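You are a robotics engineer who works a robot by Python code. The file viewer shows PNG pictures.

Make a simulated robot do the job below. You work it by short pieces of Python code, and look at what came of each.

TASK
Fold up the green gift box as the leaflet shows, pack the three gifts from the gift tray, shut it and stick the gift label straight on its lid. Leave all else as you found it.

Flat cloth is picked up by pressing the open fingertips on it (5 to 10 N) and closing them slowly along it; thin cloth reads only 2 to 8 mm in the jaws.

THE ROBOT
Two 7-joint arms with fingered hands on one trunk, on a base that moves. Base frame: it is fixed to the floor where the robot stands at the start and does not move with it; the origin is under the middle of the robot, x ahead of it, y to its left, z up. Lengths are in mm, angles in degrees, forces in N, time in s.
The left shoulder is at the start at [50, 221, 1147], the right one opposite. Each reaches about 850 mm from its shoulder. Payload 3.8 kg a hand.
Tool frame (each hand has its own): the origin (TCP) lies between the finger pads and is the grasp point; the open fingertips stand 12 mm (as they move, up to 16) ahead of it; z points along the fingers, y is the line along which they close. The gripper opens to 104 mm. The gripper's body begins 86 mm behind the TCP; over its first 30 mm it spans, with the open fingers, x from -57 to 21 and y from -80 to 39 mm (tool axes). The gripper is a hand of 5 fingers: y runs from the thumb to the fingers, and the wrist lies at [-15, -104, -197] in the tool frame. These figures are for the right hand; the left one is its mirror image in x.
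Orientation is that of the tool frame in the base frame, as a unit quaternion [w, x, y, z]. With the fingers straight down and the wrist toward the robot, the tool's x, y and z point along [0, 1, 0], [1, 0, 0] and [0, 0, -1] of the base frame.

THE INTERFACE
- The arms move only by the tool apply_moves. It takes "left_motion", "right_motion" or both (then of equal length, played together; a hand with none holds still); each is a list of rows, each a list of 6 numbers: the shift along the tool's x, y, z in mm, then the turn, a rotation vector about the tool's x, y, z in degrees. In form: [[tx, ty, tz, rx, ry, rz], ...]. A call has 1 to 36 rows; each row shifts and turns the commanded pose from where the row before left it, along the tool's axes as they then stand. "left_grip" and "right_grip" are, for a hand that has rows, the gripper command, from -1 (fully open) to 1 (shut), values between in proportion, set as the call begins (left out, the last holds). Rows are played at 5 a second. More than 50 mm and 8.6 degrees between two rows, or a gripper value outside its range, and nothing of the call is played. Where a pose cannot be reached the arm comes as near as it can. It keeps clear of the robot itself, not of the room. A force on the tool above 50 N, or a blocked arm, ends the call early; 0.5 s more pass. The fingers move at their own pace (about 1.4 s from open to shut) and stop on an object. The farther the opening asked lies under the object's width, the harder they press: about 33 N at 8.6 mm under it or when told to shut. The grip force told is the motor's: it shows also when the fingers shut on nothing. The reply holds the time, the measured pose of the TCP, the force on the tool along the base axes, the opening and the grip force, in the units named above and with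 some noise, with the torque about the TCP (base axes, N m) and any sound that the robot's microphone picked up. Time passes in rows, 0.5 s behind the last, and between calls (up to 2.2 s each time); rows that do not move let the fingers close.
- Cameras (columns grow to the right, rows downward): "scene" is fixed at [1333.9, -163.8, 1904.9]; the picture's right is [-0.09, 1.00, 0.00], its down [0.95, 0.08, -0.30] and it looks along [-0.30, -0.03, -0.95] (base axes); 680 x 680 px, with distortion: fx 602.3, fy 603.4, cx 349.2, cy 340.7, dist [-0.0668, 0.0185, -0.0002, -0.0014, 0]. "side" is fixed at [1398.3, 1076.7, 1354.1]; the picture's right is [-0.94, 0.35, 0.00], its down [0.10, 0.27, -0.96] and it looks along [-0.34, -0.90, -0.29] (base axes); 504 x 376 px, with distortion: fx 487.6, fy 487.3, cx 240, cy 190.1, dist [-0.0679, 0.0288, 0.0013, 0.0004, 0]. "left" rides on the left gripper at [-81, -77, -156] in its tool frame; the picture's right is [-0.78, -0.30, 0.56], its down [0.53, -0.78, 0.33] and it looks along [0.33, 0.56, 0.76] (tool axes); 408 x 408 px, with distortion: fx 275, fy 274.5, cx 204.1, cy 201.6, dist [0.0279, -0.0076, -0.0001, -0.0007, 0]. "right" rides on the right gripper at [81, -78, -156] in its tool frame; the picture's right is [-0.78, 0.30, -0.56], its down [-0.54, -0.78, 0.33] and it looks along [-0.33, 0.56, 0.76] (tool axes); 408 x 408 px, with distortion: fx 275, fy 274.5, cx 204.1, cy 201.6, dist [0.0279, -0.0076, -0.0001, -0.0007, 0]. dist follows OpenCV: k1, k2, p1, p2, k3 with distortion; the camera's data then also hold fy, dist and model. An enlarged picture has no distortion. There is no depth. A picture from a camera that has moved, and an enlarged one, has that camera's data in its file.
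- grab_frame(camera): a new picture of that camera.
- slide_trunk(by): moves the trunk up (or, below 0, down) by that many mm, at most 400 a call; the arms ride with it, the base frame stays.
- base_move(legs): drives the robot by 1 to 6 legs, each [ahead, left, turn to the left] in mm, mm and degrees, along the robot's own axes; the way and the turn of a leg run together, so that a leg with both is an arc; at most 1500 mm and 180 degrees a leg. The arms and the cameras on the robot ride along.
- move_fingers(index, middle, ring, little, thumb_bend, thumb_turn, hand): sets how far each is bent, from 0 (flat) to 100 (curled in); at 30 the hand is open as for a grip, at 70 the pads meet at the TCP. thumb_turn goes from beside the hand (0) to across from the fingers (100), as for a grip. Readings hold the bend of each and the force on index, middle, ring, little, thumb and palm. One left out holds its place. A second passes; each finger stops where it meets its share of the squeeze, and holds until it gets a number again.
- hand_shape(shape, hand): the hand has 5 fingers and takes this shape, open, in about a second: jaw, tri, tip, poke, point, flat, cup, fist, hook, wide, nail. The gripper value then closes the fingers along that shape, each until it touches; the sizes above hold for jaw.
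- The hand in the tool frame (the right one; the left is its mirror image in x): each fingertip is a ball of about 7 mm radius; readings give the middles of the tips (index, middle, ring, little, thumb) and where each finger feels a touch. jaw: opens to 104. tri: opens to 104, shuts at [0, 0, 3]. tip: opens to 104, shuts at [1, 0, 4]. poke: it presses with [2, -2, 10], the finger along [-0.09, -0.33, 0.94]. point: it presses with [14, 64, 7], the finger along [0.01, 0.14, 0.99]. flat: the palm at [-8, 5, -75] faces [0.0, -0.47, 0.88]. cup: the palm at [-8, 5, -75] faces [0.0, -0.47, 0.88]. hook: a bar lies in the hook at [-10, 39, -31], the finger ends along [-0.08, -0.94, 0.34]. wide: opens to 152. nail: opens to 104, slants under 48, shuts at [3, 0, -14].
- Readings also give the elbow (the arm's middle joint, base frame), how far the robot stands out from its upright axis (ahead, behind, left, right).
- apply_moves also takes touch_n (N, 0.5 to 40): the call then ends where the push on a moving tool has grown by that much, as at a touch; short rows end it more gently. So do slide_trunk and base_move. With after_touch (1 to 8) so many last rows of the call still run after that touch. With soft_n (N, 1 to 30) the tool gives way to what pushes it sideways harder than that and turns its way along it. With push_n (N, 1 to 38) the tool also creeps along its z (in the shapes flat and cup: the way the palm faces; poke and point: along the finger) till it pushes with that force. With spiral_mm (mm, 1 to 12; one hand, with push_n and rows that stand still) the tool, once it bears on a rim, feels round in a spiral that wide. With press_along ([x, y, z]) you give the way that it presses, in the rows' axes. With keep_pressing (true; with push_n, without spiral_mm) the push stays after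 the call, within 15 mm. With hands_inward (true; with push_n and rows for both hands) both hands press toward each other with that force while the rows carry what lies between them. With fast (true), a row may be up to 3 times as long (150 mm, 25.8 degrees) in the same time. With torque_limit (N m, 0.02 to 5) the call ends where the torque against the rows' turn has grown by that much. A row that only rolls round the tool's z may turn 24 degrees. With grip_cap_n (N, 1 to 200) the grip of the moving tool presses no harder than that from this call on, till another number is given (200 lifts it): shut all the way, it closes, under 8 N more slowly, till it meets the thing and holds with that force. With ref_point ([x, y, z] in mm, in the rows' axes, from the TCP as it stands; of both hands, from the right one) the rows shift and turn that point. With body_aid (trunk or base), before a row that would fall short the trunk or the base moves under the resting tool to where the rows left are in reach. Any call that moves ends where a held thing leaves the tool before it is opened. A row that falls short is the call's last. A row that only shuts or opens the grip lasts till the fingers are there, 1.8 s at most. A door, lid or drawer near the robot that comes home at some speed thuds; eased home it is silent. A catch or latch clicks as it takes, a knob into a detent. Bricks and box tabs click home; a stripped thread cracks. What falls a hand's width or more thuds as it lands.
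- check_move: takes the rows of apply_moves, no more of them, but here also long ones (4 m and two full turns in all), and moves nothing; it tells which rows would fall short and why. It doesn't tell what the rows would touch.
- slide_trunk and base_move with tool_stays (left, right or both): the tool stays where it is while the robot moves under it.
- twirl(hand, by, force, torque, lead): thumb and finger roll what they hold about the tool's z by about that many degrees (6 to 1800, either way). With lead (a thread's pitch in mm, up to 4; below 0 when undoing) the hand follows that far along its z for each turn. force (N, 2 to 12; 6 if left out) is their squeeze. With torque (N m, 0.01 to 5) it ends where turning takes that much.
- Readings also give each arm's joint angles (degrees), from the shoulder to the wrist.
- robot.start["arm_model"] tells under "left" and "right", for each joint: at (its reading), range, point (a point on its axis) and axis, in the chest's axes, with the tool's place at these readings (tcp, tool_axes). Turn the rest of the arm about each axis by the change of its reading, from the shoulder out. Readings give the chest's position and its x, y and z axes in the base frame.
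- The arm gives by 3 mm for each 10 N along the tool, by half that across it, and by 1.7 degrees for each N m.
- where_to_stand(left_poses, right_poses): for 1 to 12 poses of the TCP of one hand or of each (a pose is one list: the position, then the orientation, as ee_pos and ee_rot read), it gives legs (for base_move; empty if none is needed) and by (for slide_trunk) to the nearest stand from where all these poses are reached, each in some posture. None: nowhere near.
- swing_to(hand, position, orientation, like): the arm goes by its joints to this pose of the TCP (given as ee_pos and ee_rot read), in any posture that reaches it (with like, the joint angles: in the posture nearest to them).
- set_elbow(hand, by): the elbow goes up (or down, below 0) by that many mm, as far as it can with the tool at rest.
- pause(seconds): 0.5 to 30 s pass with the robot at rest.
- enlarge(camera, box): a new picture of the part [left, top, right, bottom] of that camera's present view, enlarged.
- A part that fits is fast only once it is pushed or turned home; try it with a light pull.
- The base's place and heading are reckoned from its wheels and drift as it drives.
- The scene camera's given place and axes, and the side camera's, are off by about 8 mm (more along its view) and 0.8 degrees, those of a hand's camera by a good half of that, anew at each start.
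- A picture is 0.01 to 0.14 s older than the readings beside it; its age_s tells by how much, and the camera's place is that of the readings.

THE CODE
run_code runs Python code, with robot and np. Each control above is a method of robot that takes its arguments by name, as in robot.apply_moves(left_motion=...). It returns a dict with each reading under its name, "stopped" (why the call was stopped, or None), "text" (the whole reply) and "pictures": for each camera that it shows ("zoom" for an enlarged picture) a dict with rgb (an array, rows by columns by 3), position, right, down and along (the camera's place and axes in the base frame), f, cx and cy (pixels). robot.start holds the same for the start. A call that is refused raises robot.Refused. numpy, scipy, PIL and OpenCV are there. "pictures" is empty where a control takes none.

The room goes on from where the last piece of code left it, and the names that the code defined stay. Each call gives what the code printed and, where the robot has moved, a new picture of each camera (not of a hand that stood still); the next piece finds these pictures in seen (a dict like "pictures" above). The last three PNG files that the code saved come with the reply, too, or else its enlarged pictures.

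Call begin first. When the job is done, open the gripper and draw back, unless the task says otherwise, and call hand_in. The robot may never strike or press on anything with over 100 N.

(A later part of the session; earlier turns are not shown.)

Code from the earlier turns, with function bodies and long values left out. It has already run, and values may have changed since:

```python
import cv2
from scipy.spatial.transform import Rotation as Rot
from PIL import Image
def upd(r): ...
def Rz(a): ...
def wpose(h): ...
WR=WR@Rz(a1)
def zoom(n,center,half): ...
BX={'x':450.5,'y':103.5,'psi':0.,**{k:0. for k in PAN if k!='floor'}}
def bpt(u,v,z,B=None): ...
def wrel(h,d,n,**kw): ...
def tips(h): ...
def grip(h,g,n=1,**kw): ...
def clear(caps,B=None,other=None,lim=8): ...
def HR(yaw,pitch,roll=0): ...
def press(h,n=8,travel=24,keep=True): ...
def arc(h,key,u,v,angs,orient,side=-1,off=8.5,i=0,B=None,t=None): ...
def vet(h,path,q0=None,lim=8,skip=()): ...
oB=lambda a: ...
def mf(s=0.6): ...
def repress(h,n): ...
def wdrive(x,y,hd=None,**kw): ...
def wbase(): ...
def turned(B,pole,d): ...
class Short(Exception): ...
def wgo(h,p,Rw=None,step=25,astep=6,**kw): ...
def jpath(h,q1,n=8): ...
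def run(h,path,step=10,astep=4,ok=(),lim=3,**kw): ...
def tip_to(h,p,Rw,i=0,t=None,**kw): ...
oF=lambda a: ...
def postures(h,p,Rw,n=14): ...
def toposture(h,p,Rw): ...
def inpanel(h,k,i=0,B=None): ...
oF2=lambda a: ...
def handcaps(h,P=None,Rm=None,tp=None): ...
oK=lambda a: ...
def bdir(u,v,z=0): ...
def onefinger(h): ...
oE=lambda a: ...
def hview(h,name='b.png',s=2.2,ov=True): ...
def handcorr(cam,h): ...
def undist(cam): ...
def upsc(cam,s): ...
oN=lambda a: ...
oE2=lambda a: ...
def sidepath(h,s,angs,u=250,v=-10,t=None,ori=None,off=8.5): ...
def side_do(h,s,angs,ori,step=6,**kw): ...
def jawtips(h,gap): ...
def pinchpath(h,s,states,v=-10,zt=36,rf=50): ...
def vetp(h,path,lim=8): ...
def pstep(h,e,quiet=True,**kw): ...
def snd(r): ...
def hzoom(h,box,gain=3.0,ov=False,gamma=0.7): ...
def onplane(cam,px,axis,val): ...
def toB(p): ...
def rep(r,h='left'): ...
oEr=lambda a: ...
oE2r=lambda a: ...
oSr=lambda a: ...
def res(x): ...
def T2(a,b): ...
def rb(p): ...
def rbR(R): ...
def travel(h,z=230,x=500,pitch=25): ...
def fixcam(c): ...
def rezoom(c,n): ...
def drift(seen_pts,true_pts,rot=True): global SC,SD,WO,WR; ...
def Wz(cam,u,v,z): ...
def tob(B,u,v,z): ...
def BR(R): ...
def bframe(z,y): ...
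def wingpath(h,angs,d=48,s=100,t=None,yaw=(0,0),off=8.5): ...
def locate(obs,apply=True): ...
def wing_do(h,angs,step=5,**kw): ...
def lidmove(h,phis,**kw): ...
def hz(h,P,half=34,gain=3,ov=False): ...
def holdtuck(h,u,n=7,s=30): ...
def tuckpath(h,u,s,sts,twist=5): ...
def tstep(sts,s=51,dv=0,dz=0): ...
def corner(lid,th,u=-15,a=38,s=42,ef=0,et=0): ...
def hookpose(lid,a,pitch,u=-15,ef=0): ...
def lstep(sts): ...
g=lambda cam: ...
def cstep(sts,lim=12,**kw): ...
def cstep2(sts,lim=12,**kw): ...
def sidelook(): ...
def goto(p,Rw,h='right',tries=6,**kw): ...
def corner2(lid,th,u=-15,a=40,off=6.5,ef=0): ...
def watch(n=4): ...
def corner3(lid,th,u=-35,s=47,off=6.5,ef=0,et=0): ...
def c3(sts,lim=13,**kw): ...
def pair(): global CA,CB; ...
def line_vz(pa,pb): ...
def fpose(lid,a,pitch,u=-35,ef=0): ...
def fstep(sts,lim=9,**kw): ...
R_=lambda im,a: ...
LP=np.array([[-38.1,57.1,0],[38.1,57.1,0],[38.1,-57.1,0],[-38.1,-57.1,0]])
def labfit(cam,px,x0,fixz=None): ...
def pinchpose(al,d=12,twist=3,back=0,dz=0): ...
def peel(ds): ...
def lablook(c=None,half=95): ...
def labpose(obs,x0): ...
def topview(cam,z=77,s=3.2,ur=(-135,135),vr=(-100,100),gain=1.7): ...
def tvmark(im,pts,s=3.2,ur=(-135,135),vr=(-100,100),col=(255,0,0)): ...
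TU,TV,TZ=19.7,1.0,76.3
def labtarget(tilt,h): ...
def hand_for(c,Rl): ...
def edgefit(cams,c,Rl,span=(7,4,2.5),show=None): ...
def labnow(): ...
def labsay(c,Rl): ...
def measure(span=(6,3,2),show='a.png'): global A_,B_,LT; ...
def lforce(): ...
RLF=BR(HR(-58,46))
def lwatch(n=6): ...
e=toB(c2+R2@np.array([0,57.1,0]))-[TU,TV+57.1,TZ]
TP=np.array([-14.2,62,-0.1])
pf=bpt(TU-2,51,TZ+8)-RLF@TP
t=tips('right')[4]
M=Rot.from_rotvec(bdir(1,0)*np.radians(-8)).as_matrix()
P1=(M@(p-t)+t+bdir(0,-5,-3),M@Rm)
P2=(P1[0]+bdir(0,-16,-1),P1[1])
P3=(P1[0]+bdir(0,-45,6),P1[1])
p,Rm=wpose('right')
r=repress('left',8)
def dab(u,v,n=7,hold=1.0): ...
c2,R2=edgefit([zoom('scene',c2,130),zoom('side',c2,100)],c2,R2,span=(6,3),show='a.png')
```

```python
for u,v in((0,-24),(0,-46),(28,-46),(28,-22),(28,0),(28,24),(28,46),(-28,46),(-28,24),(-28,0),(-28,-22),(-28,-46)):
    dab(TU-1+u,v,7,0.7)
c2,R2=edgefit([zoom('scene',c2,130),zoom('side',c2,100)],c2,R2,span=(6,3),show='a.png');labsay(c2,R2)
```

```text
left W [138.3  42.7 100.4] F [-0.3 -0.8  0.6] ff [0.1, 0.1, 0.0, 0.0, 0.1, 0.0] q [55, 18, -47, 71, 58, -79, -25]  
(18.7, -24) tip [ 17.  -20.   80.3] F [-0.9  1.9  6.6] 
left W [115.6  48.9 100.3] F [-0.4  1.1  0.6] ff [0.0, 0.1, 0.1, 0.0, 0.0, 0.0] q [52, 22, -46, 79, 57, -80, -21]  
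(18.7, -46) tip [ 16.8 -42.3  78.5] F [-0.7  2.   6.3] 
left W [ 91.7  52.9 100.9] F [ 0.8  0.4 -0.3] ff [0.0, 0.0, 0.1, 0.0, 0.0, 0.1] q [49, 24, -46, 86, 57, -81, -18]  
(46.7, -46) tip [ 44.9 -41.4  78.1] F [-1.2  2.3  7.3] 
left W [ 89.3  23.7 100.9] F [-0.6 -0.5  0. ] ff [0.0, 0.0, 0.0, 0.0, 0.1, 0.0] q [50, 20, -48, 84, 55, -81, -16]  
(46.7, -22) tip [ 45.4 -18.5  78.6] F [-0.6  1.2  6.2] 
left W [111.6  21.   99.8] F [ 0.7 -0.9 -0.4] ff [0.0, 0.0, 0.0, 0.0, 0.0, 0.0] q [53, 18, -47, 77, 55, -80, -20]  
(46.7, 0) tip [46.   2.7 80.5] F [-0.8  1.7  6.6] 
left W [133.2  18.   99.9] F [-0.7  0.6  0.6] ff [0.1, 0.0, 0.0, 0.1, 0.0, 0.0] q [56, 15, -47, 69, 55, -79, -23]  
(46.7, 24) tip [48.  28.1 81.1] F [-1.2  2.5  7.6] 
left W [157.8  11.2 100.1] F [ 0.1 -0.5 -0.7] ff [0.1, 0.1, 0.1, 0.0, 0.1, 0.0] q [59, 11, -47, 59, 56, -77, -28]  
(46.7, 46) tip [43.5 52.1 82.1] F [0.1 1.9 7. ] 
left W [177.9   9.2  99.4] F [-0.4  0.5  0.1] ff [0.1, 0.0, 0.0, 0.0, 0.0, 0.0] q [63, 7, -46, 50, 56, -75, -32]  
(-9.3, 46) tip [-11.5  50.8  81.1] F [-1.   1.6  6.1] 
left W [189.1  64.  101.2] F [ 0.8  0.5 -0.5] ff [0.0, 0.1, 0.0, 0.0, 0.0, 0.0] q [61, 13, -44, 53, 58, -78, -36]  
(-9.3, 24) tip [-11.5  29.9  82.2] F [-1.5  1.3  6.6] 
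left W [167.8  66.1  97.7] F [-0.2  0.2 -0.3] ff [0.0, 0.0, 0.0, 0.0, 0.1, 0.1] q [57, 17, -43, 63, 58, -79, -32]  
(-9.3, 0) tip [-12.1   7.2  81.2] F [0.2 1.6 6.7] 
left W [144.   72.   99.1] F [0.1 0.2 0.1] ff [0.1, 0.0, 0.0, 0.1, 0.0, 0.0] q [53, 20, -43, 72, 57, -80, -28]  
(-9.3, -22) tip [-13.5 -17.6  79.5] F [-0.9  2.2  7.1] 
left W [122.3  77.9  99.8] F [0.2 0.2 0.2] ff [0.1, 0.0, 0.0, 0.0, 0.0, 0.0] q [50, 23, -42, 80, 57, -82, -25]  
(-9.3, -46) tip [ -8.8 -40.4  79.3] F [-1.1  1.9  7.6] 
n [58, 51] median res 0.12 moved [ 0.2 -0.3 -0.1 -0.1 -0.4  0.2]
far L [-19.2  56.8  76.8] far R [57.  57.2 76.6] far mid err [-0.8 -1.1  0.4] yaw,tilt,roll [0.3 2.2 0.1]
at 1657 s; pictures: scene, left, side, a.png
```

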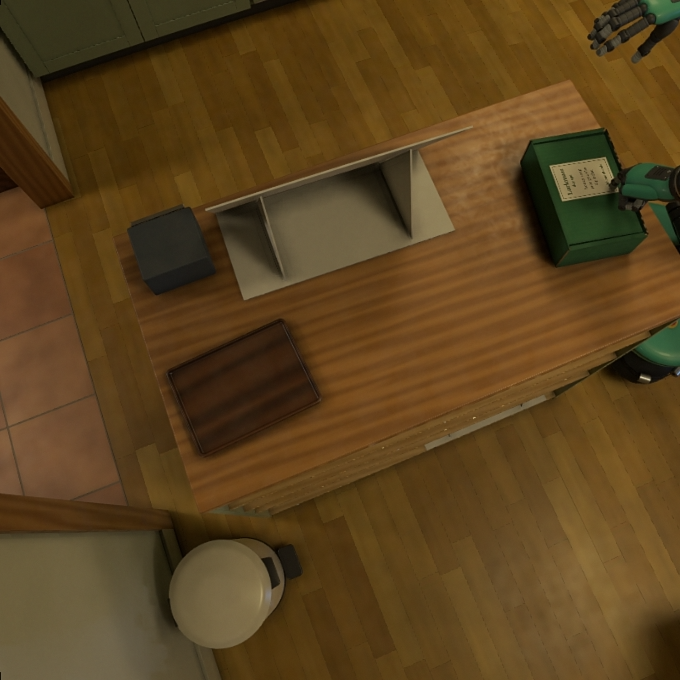

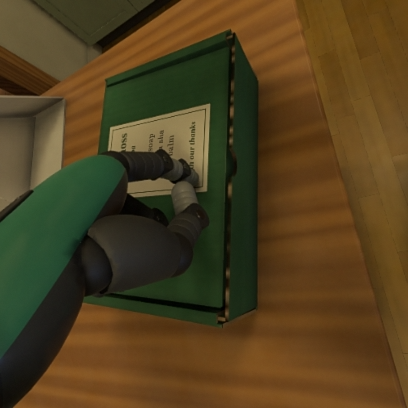

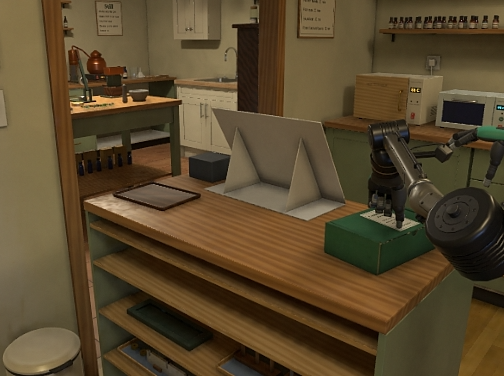

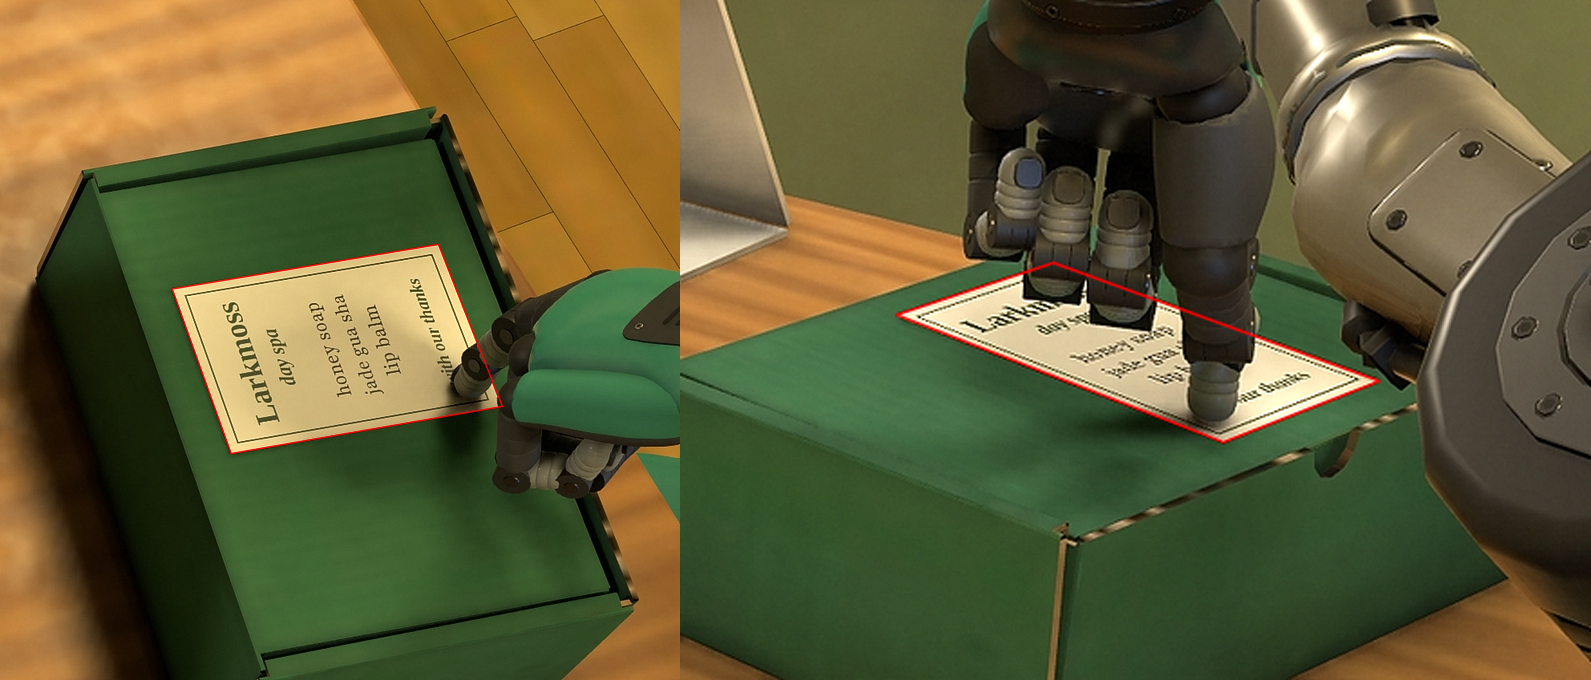

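```python
def rub(d,n=4,rows=8):
    Rm=wpose('left')[1];row=[float(x) for x in Rm.T@bdir(*d)/rows]+[0,0,0]
    r=upd(robot.apply_moves(left_motion=[row]*rows,push_n=n,press_along=[float(x) for x in Rm.T@[0,0,-1]]))
    print('tip',np.round(toB(tips('left')[0]),1),'F',np.round(Rz(-BX['psi'])@WR.T@np.array(r['left_ft_force']),1),r['stopped'] or '');snd(r)
def chk(show='a.png'):
    global c2,R2
    c2,R2=edgefit([zoom('scene',c2,130),zoom('side',c2,100)],c2,R2,span=(8,4,2),show=show);labsay(c2,R2)
rub((8,0,0));chk('b.png')
if abs(toB(c2)[0]-TU)<2.2: rub((46,0,0),rows=14);chk()
```

```text
tip [ -1.2 -41.8  79. ] F [-2.3  0.2  3.8] 
n [55, 51] median res 0.13 moved [-0.  -0.   0.   0.   0.1  0. ]
far L [-19.2  56.8  76.7] far R [57.  57.1 76.5] far mid err [-0.8 -1.1  0.3] yaw,tilt,roll [0.3 2.1 0.2]
tip [ 46.2 -41.2  79.7] F [-1.1 -0.2  4. ] 
n [53, 62] median res 0.08 moved [-0.   0.   0.   0.1  0.  -0.1]
far L [-19.2  56.8  76.8] far R [57.  57.  76.5] far mid err [-0.8 -1.2  0.3] yaw,tilt,roll [0.2 2.1 0.2]
at 1666 s; pictures: scene, left, side, b.png, a.png
```

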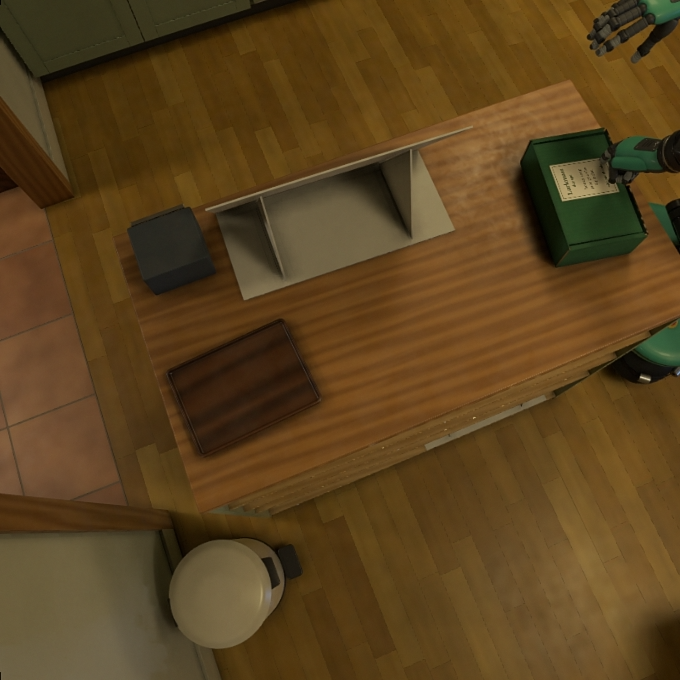

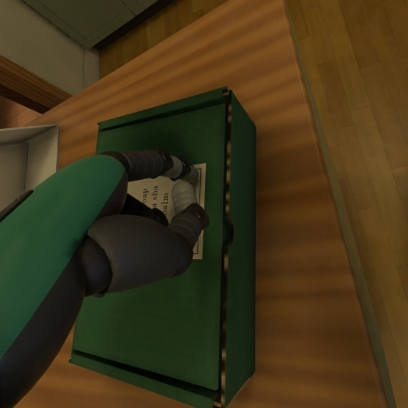

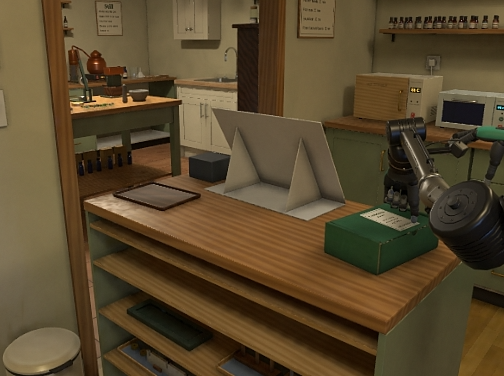

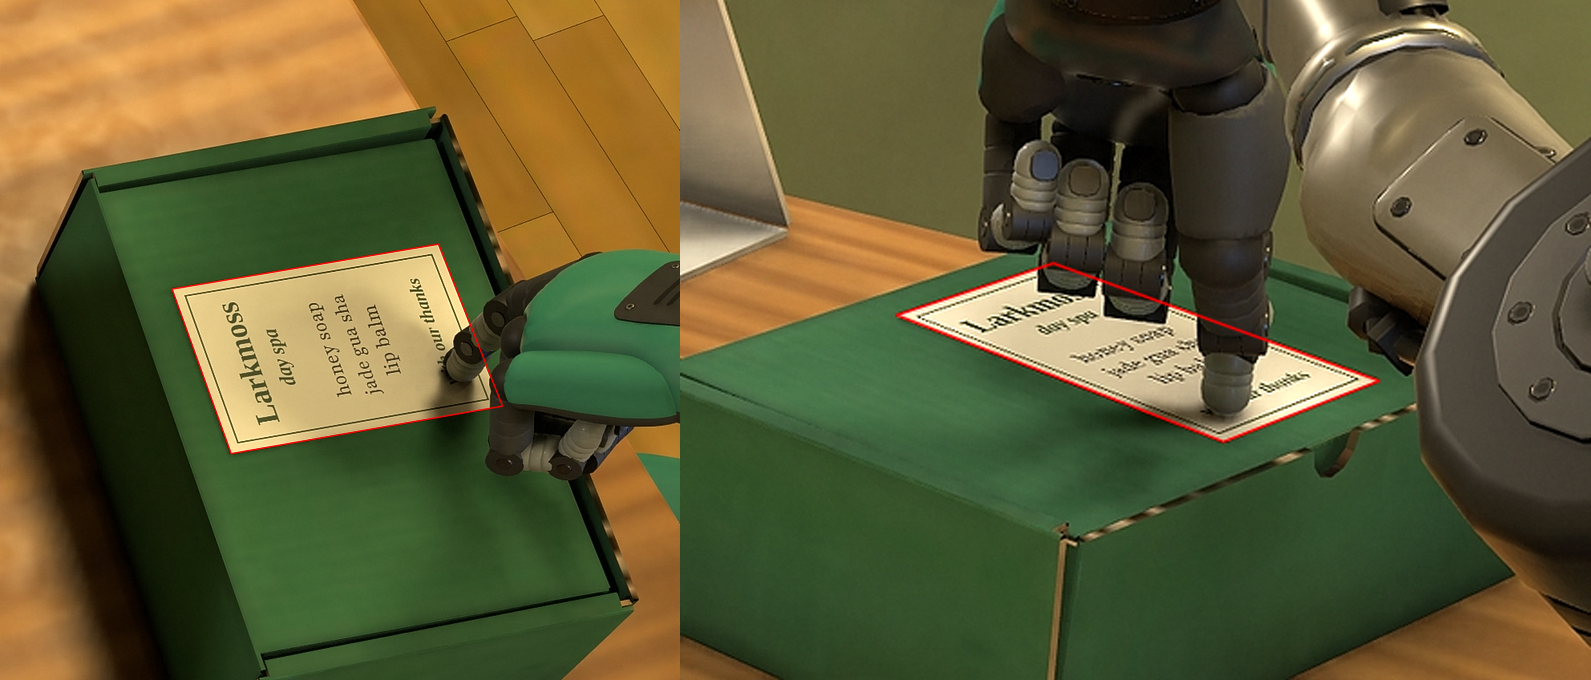

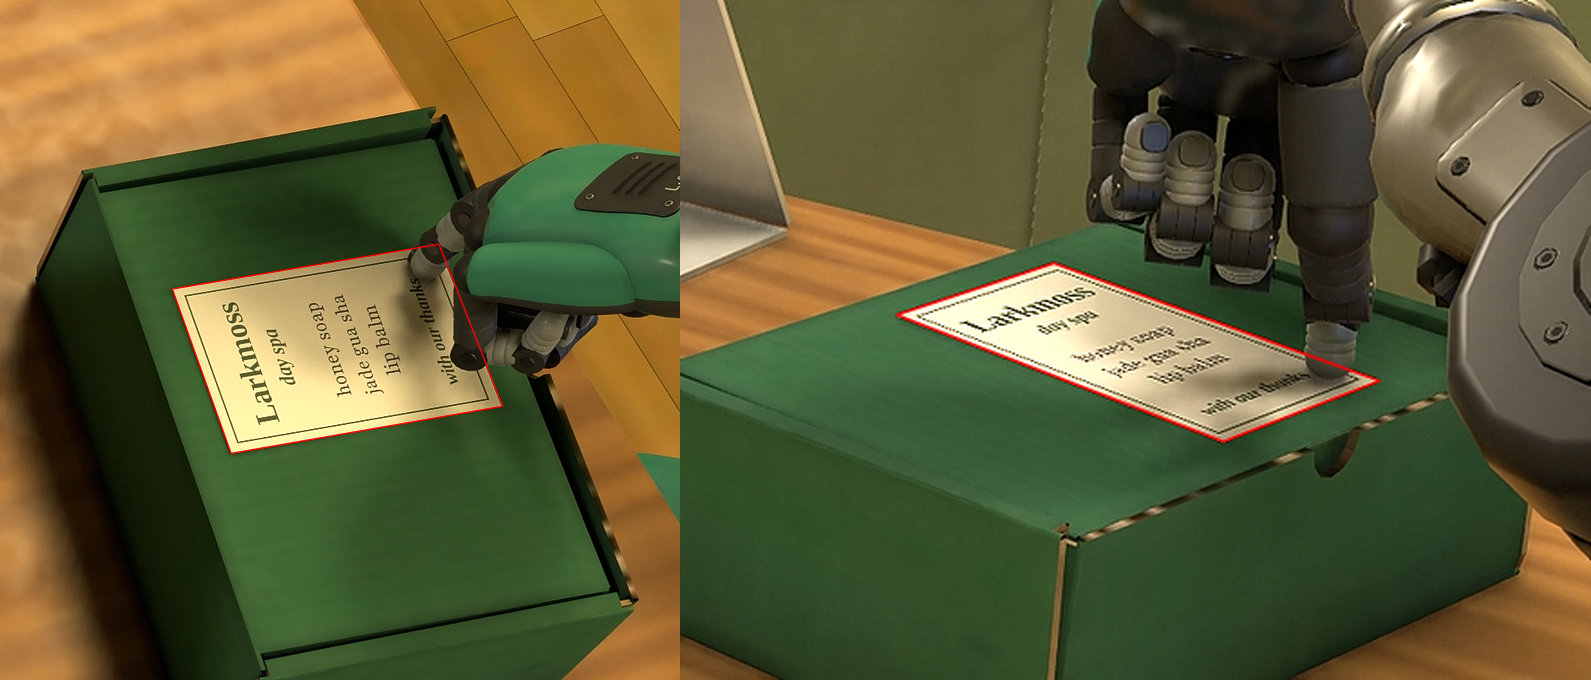

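```python
for d in((0,92,0),(-18,0,0),(0,-92,0),(-18,0,0),(0,92,0),(-18,0,0),(0,-92,0)):
    rub(d,n=4.5,rows=18 if abs(d[1])>1 else 4)
wrel('left',[0,0,45],6)
run('left',[(bpt(-120,-40,190),BR(HR(-35,32))),(rb([500,230,190]),rbR(HR(-10,18)))],step=18,astep=5,lim=8)
upd(robot.hand_shape(shape='jaw',hand='left'));grip('left',-1,1,grip_cap_n=200)
r=wdrive(-620,140);snd(r)
r=upd(robot.pause(seconds=5));snd(r);chk('b.png')
ZL=zoom('scene',bpt(0,0,77),150);ZLD=zoom('side',bpt(0,0,45),115)
Image.fromarray(np.hstack([tvmark(topview(ZL,z=75),[(TU+a,TV+b) for a,b,_ in LP]),cv2.resize(np.clip(ZLD['rgb']*1.7,0,255).astype(np.uint8),(858,640),interpolation=cv2.INTER_CUBIC)])).save('a.png')
```

```text
tip [46.3 50.  83.3] F [ 0.3 -1.7  5.4] 
tip [31.  51.3 82.3] F [ 1.9 -0.   4.6] 
tip [ 28.  -40.6  79.9] F [0.4 0.8 3.2] 
tip [  9.9 -40.7  78. ] F [2.3 0.3 3.3] 
tip [11.6 51.  80.9] F [-0.2 -2.5  5.5] 
tip [-4.3 52.  82.4] F [ 1.3 -0.6  4.3] 
tip [ -5.7 -38.9  79.3] F [0.2 1.5 4. ] 
left W [ 99.9  77.2 133.3] F [0.9 0.2 0.2] ff [0.1, 0.0, 0.0, 0.1, 0.0, 0.0] q [49, 24, -39, 88, 56, -88, -20]  
left W [107.  217.9 192. ] F [ 0.4 -0.1  0.3] ff [0.0, 0.0, 0.1, 0.0, 0.1, 0.0] q [12, 44, -10, 125, 32, -68, 24]  
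left W [107.4 217.7 191.6] F [-0.4  0.4 -0.7] ff [0.0, 0.0, 0.0, 0.1, 0.0, 0.0] q [12, 44, -10, 125, 32, -68, 24]  
   open 100.7 force 0.1
[[-203.86263504546295, 37.281715852387855, 0.0]] None [506.1, 966.3, -71.7] [572.0, 379.0, 500.0, 492.0]
base W [-619.8  139.1   -9. ]
n [64, 58] median res 0.14 moved [ 0.2 -0.1 -0.1 -0.   0.1  0. ]
far L [-19.2  56.9  76.6] far R [57.  57.2 76.4] far mid err [-0.8 -1.   0.2] yaw,tilt,roll [0.2 2.  0.1]
at 1705 s; pictures: scene, right, left, side, b.png, a.png
```

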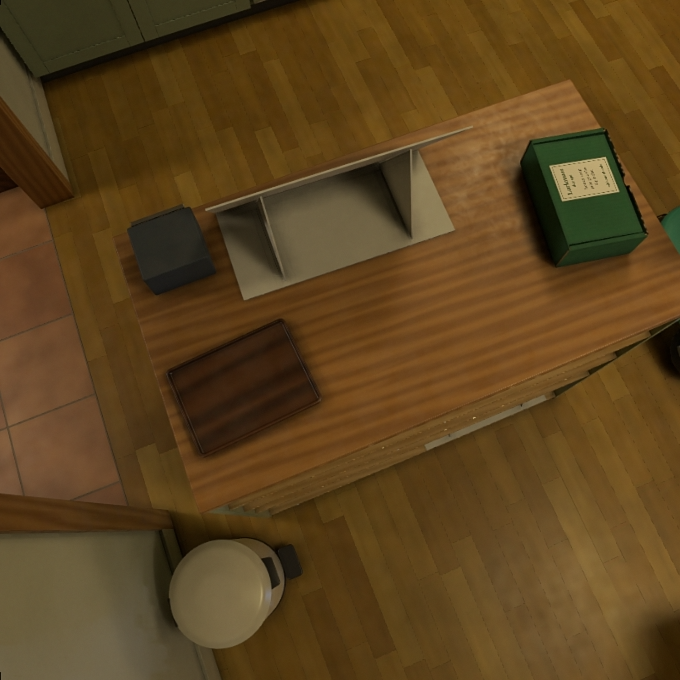

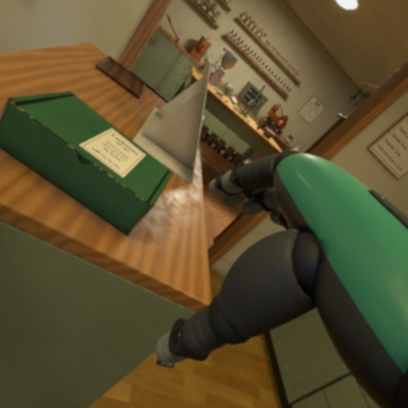

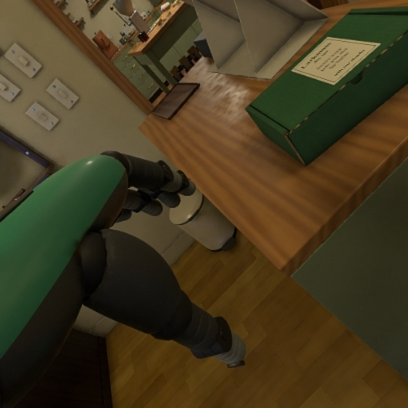

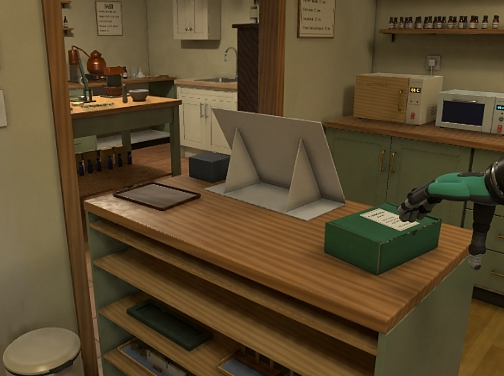

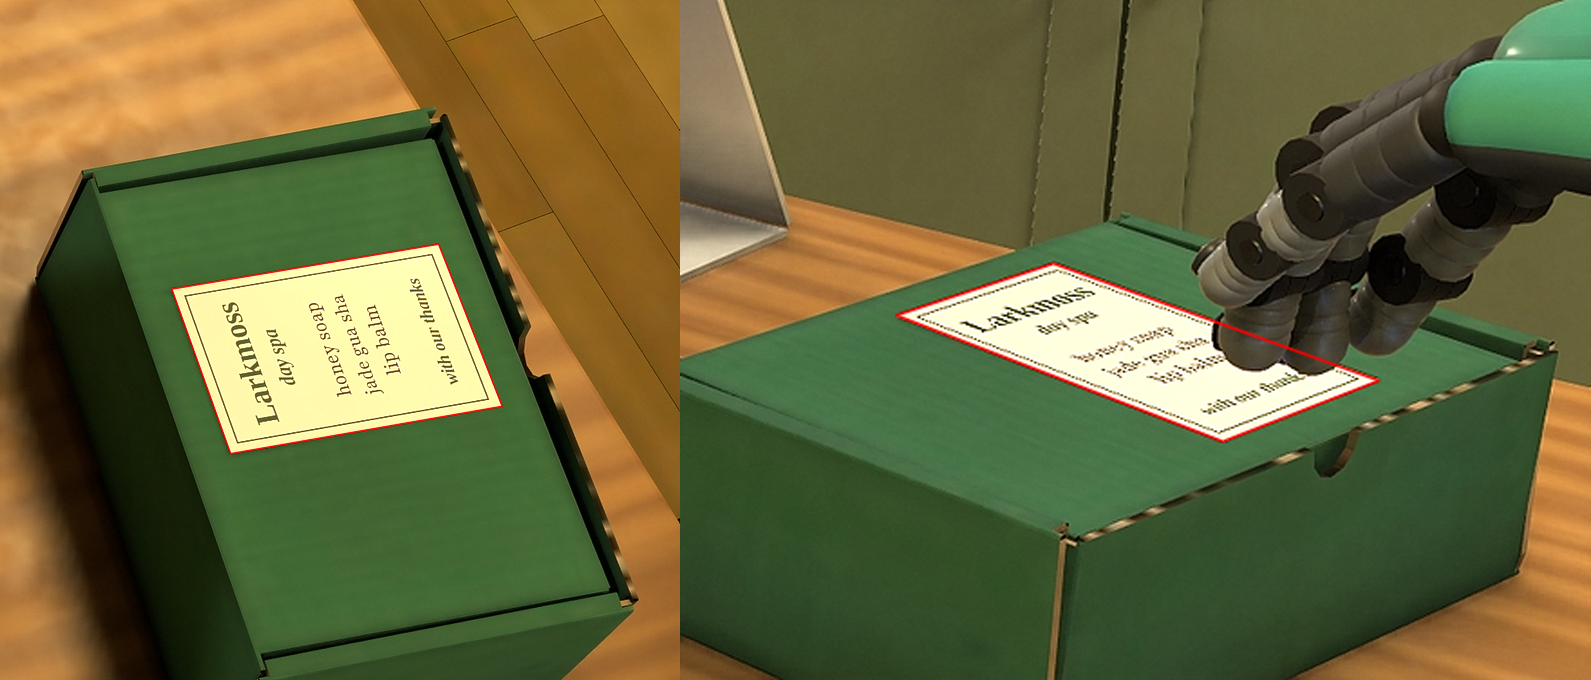

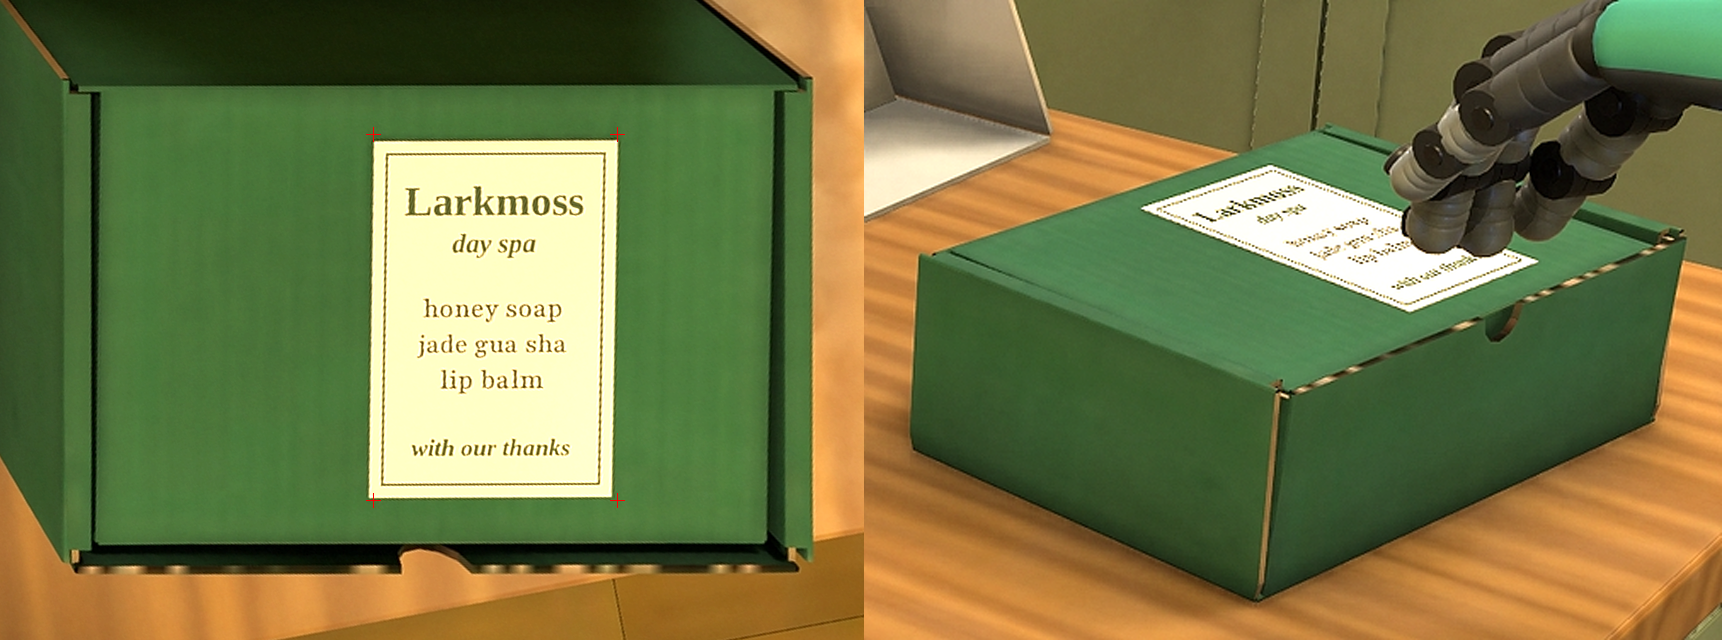

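```python
r=wdrive(-720,155)
r=upd(robot.pause(seconds=30));snd(r);chk('b.png')
s0=robot.start['pictures'];n1=robot.grab_frame(camera='scene')['pictures']['scene'];n2=robot.grab_frame(camera='side')['pictures']['side']
g=lambda x:np.clip(x*1.5,0,255).astype(np.uint8)
top=np.hstack([g(s0['scene']['rgb']),g(n1['rgb'])]);bot=np.hstack([cv2.resize(g(s0['side']['rgb']),(680,507)),cv2.resize(g(n2['rgb']),(680,507))])
Image.fromarray(np.vstack([top,bot])).save('a.png')
print(r['left_opening'],r['right_opening'],wpose('left')[0],wpose('right')[0])
```

```text
[[-101.39212365692737, -0.18571404995878288, 0.0]] None [477.8, 1060.4, -71.5] [573.0, 359.0, 506.0, 497.0]
base W [-716.4  157.1   -8.8]
n [64, 64] median res 0.15 moved [-0.  0.  0. -0.  0.  0.]
far L [-19.2  56.9  76.6] far R [57.  57.2 76.5] far mid err [-0.8 -1.   0.2] yaw,tilt,roll [0.2 2.  0.1]
100.7 96.5 [-187.7  304.4  192.1] [-246.3  -85.1  190.1]
at 1740 s; pictures: scene, right, left, side, b.png, a.png
```

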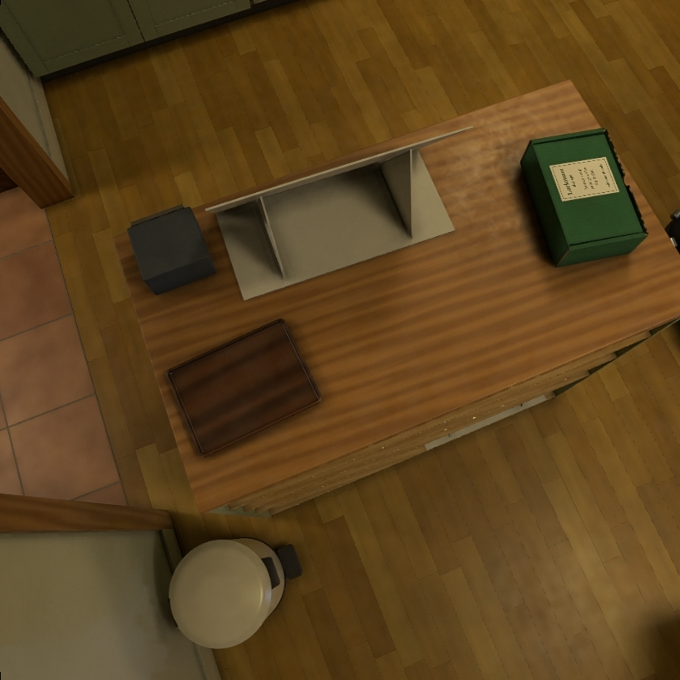

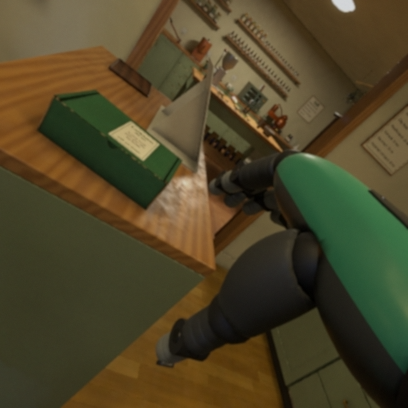

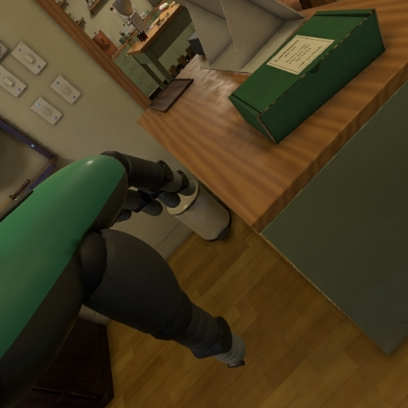

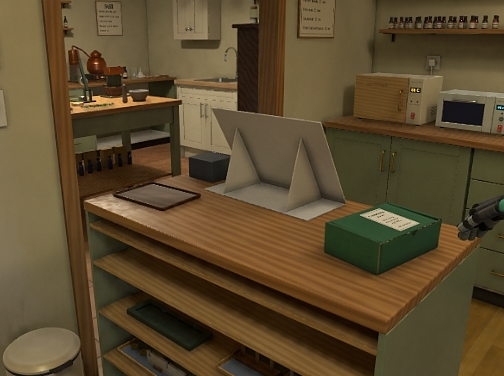

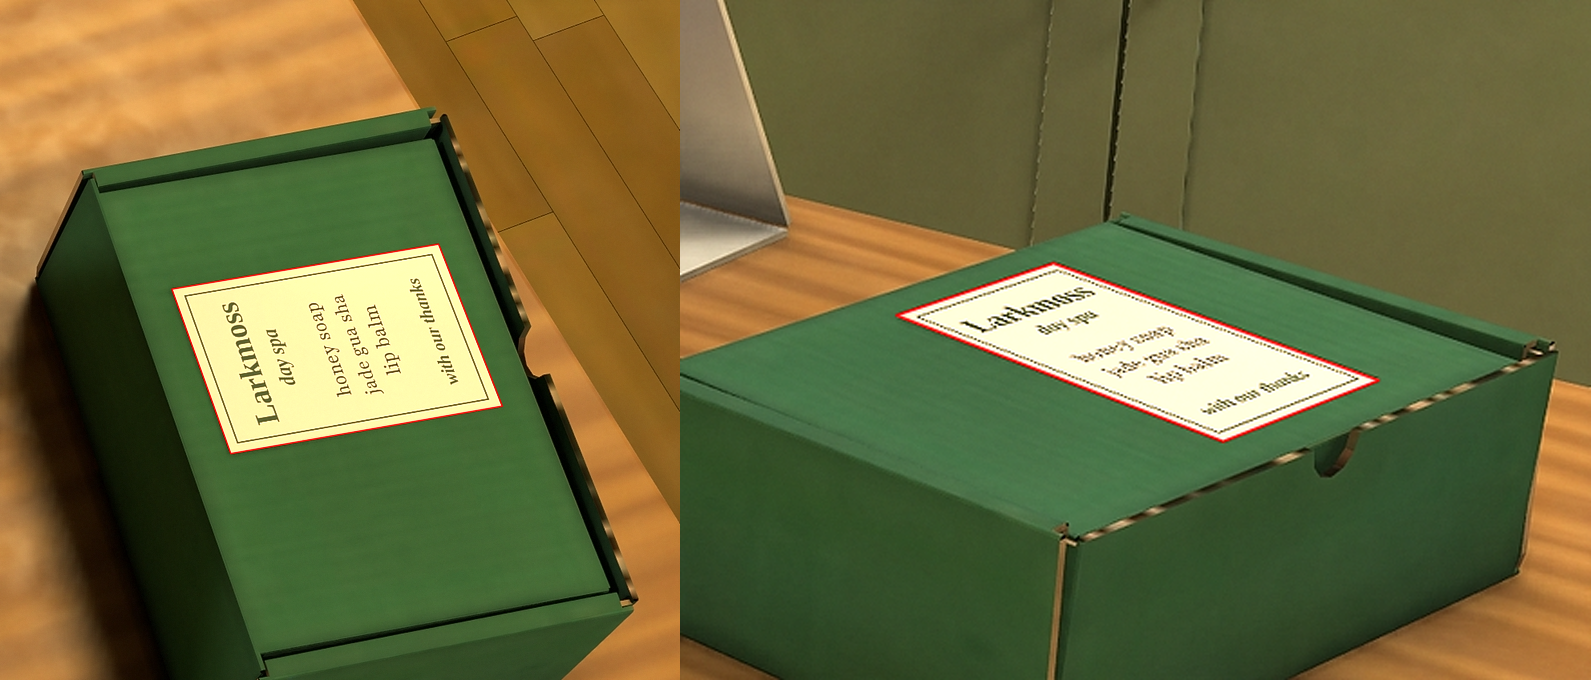

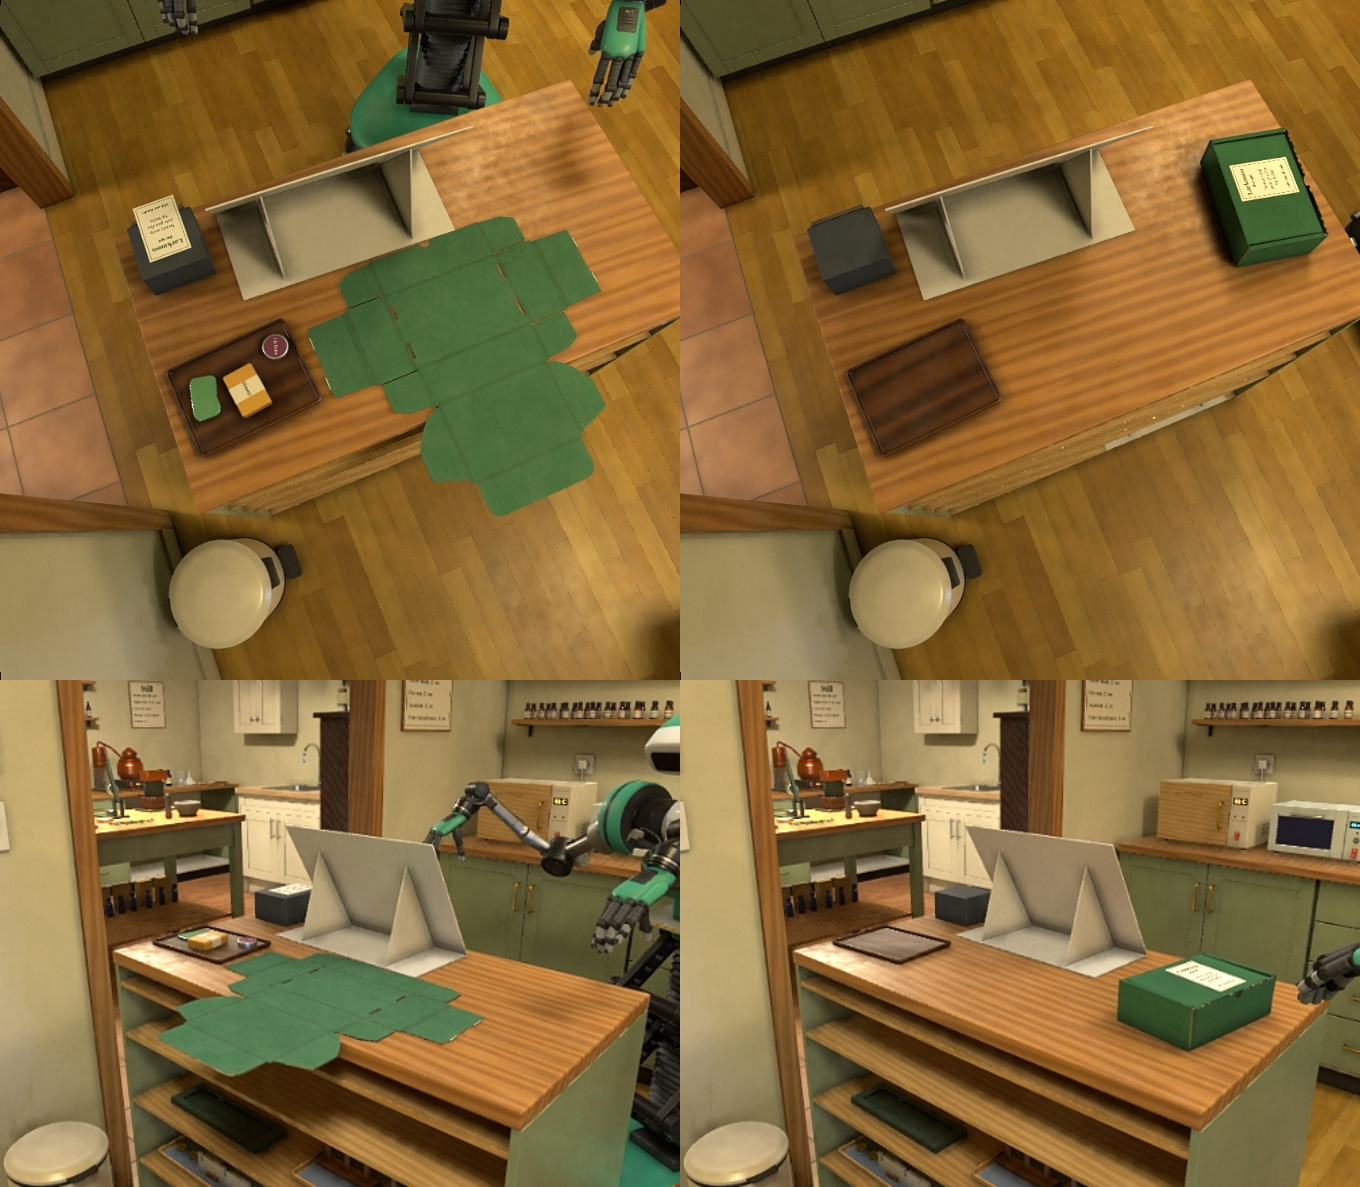

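Request:
hand_in()

```text
Handed in.
```

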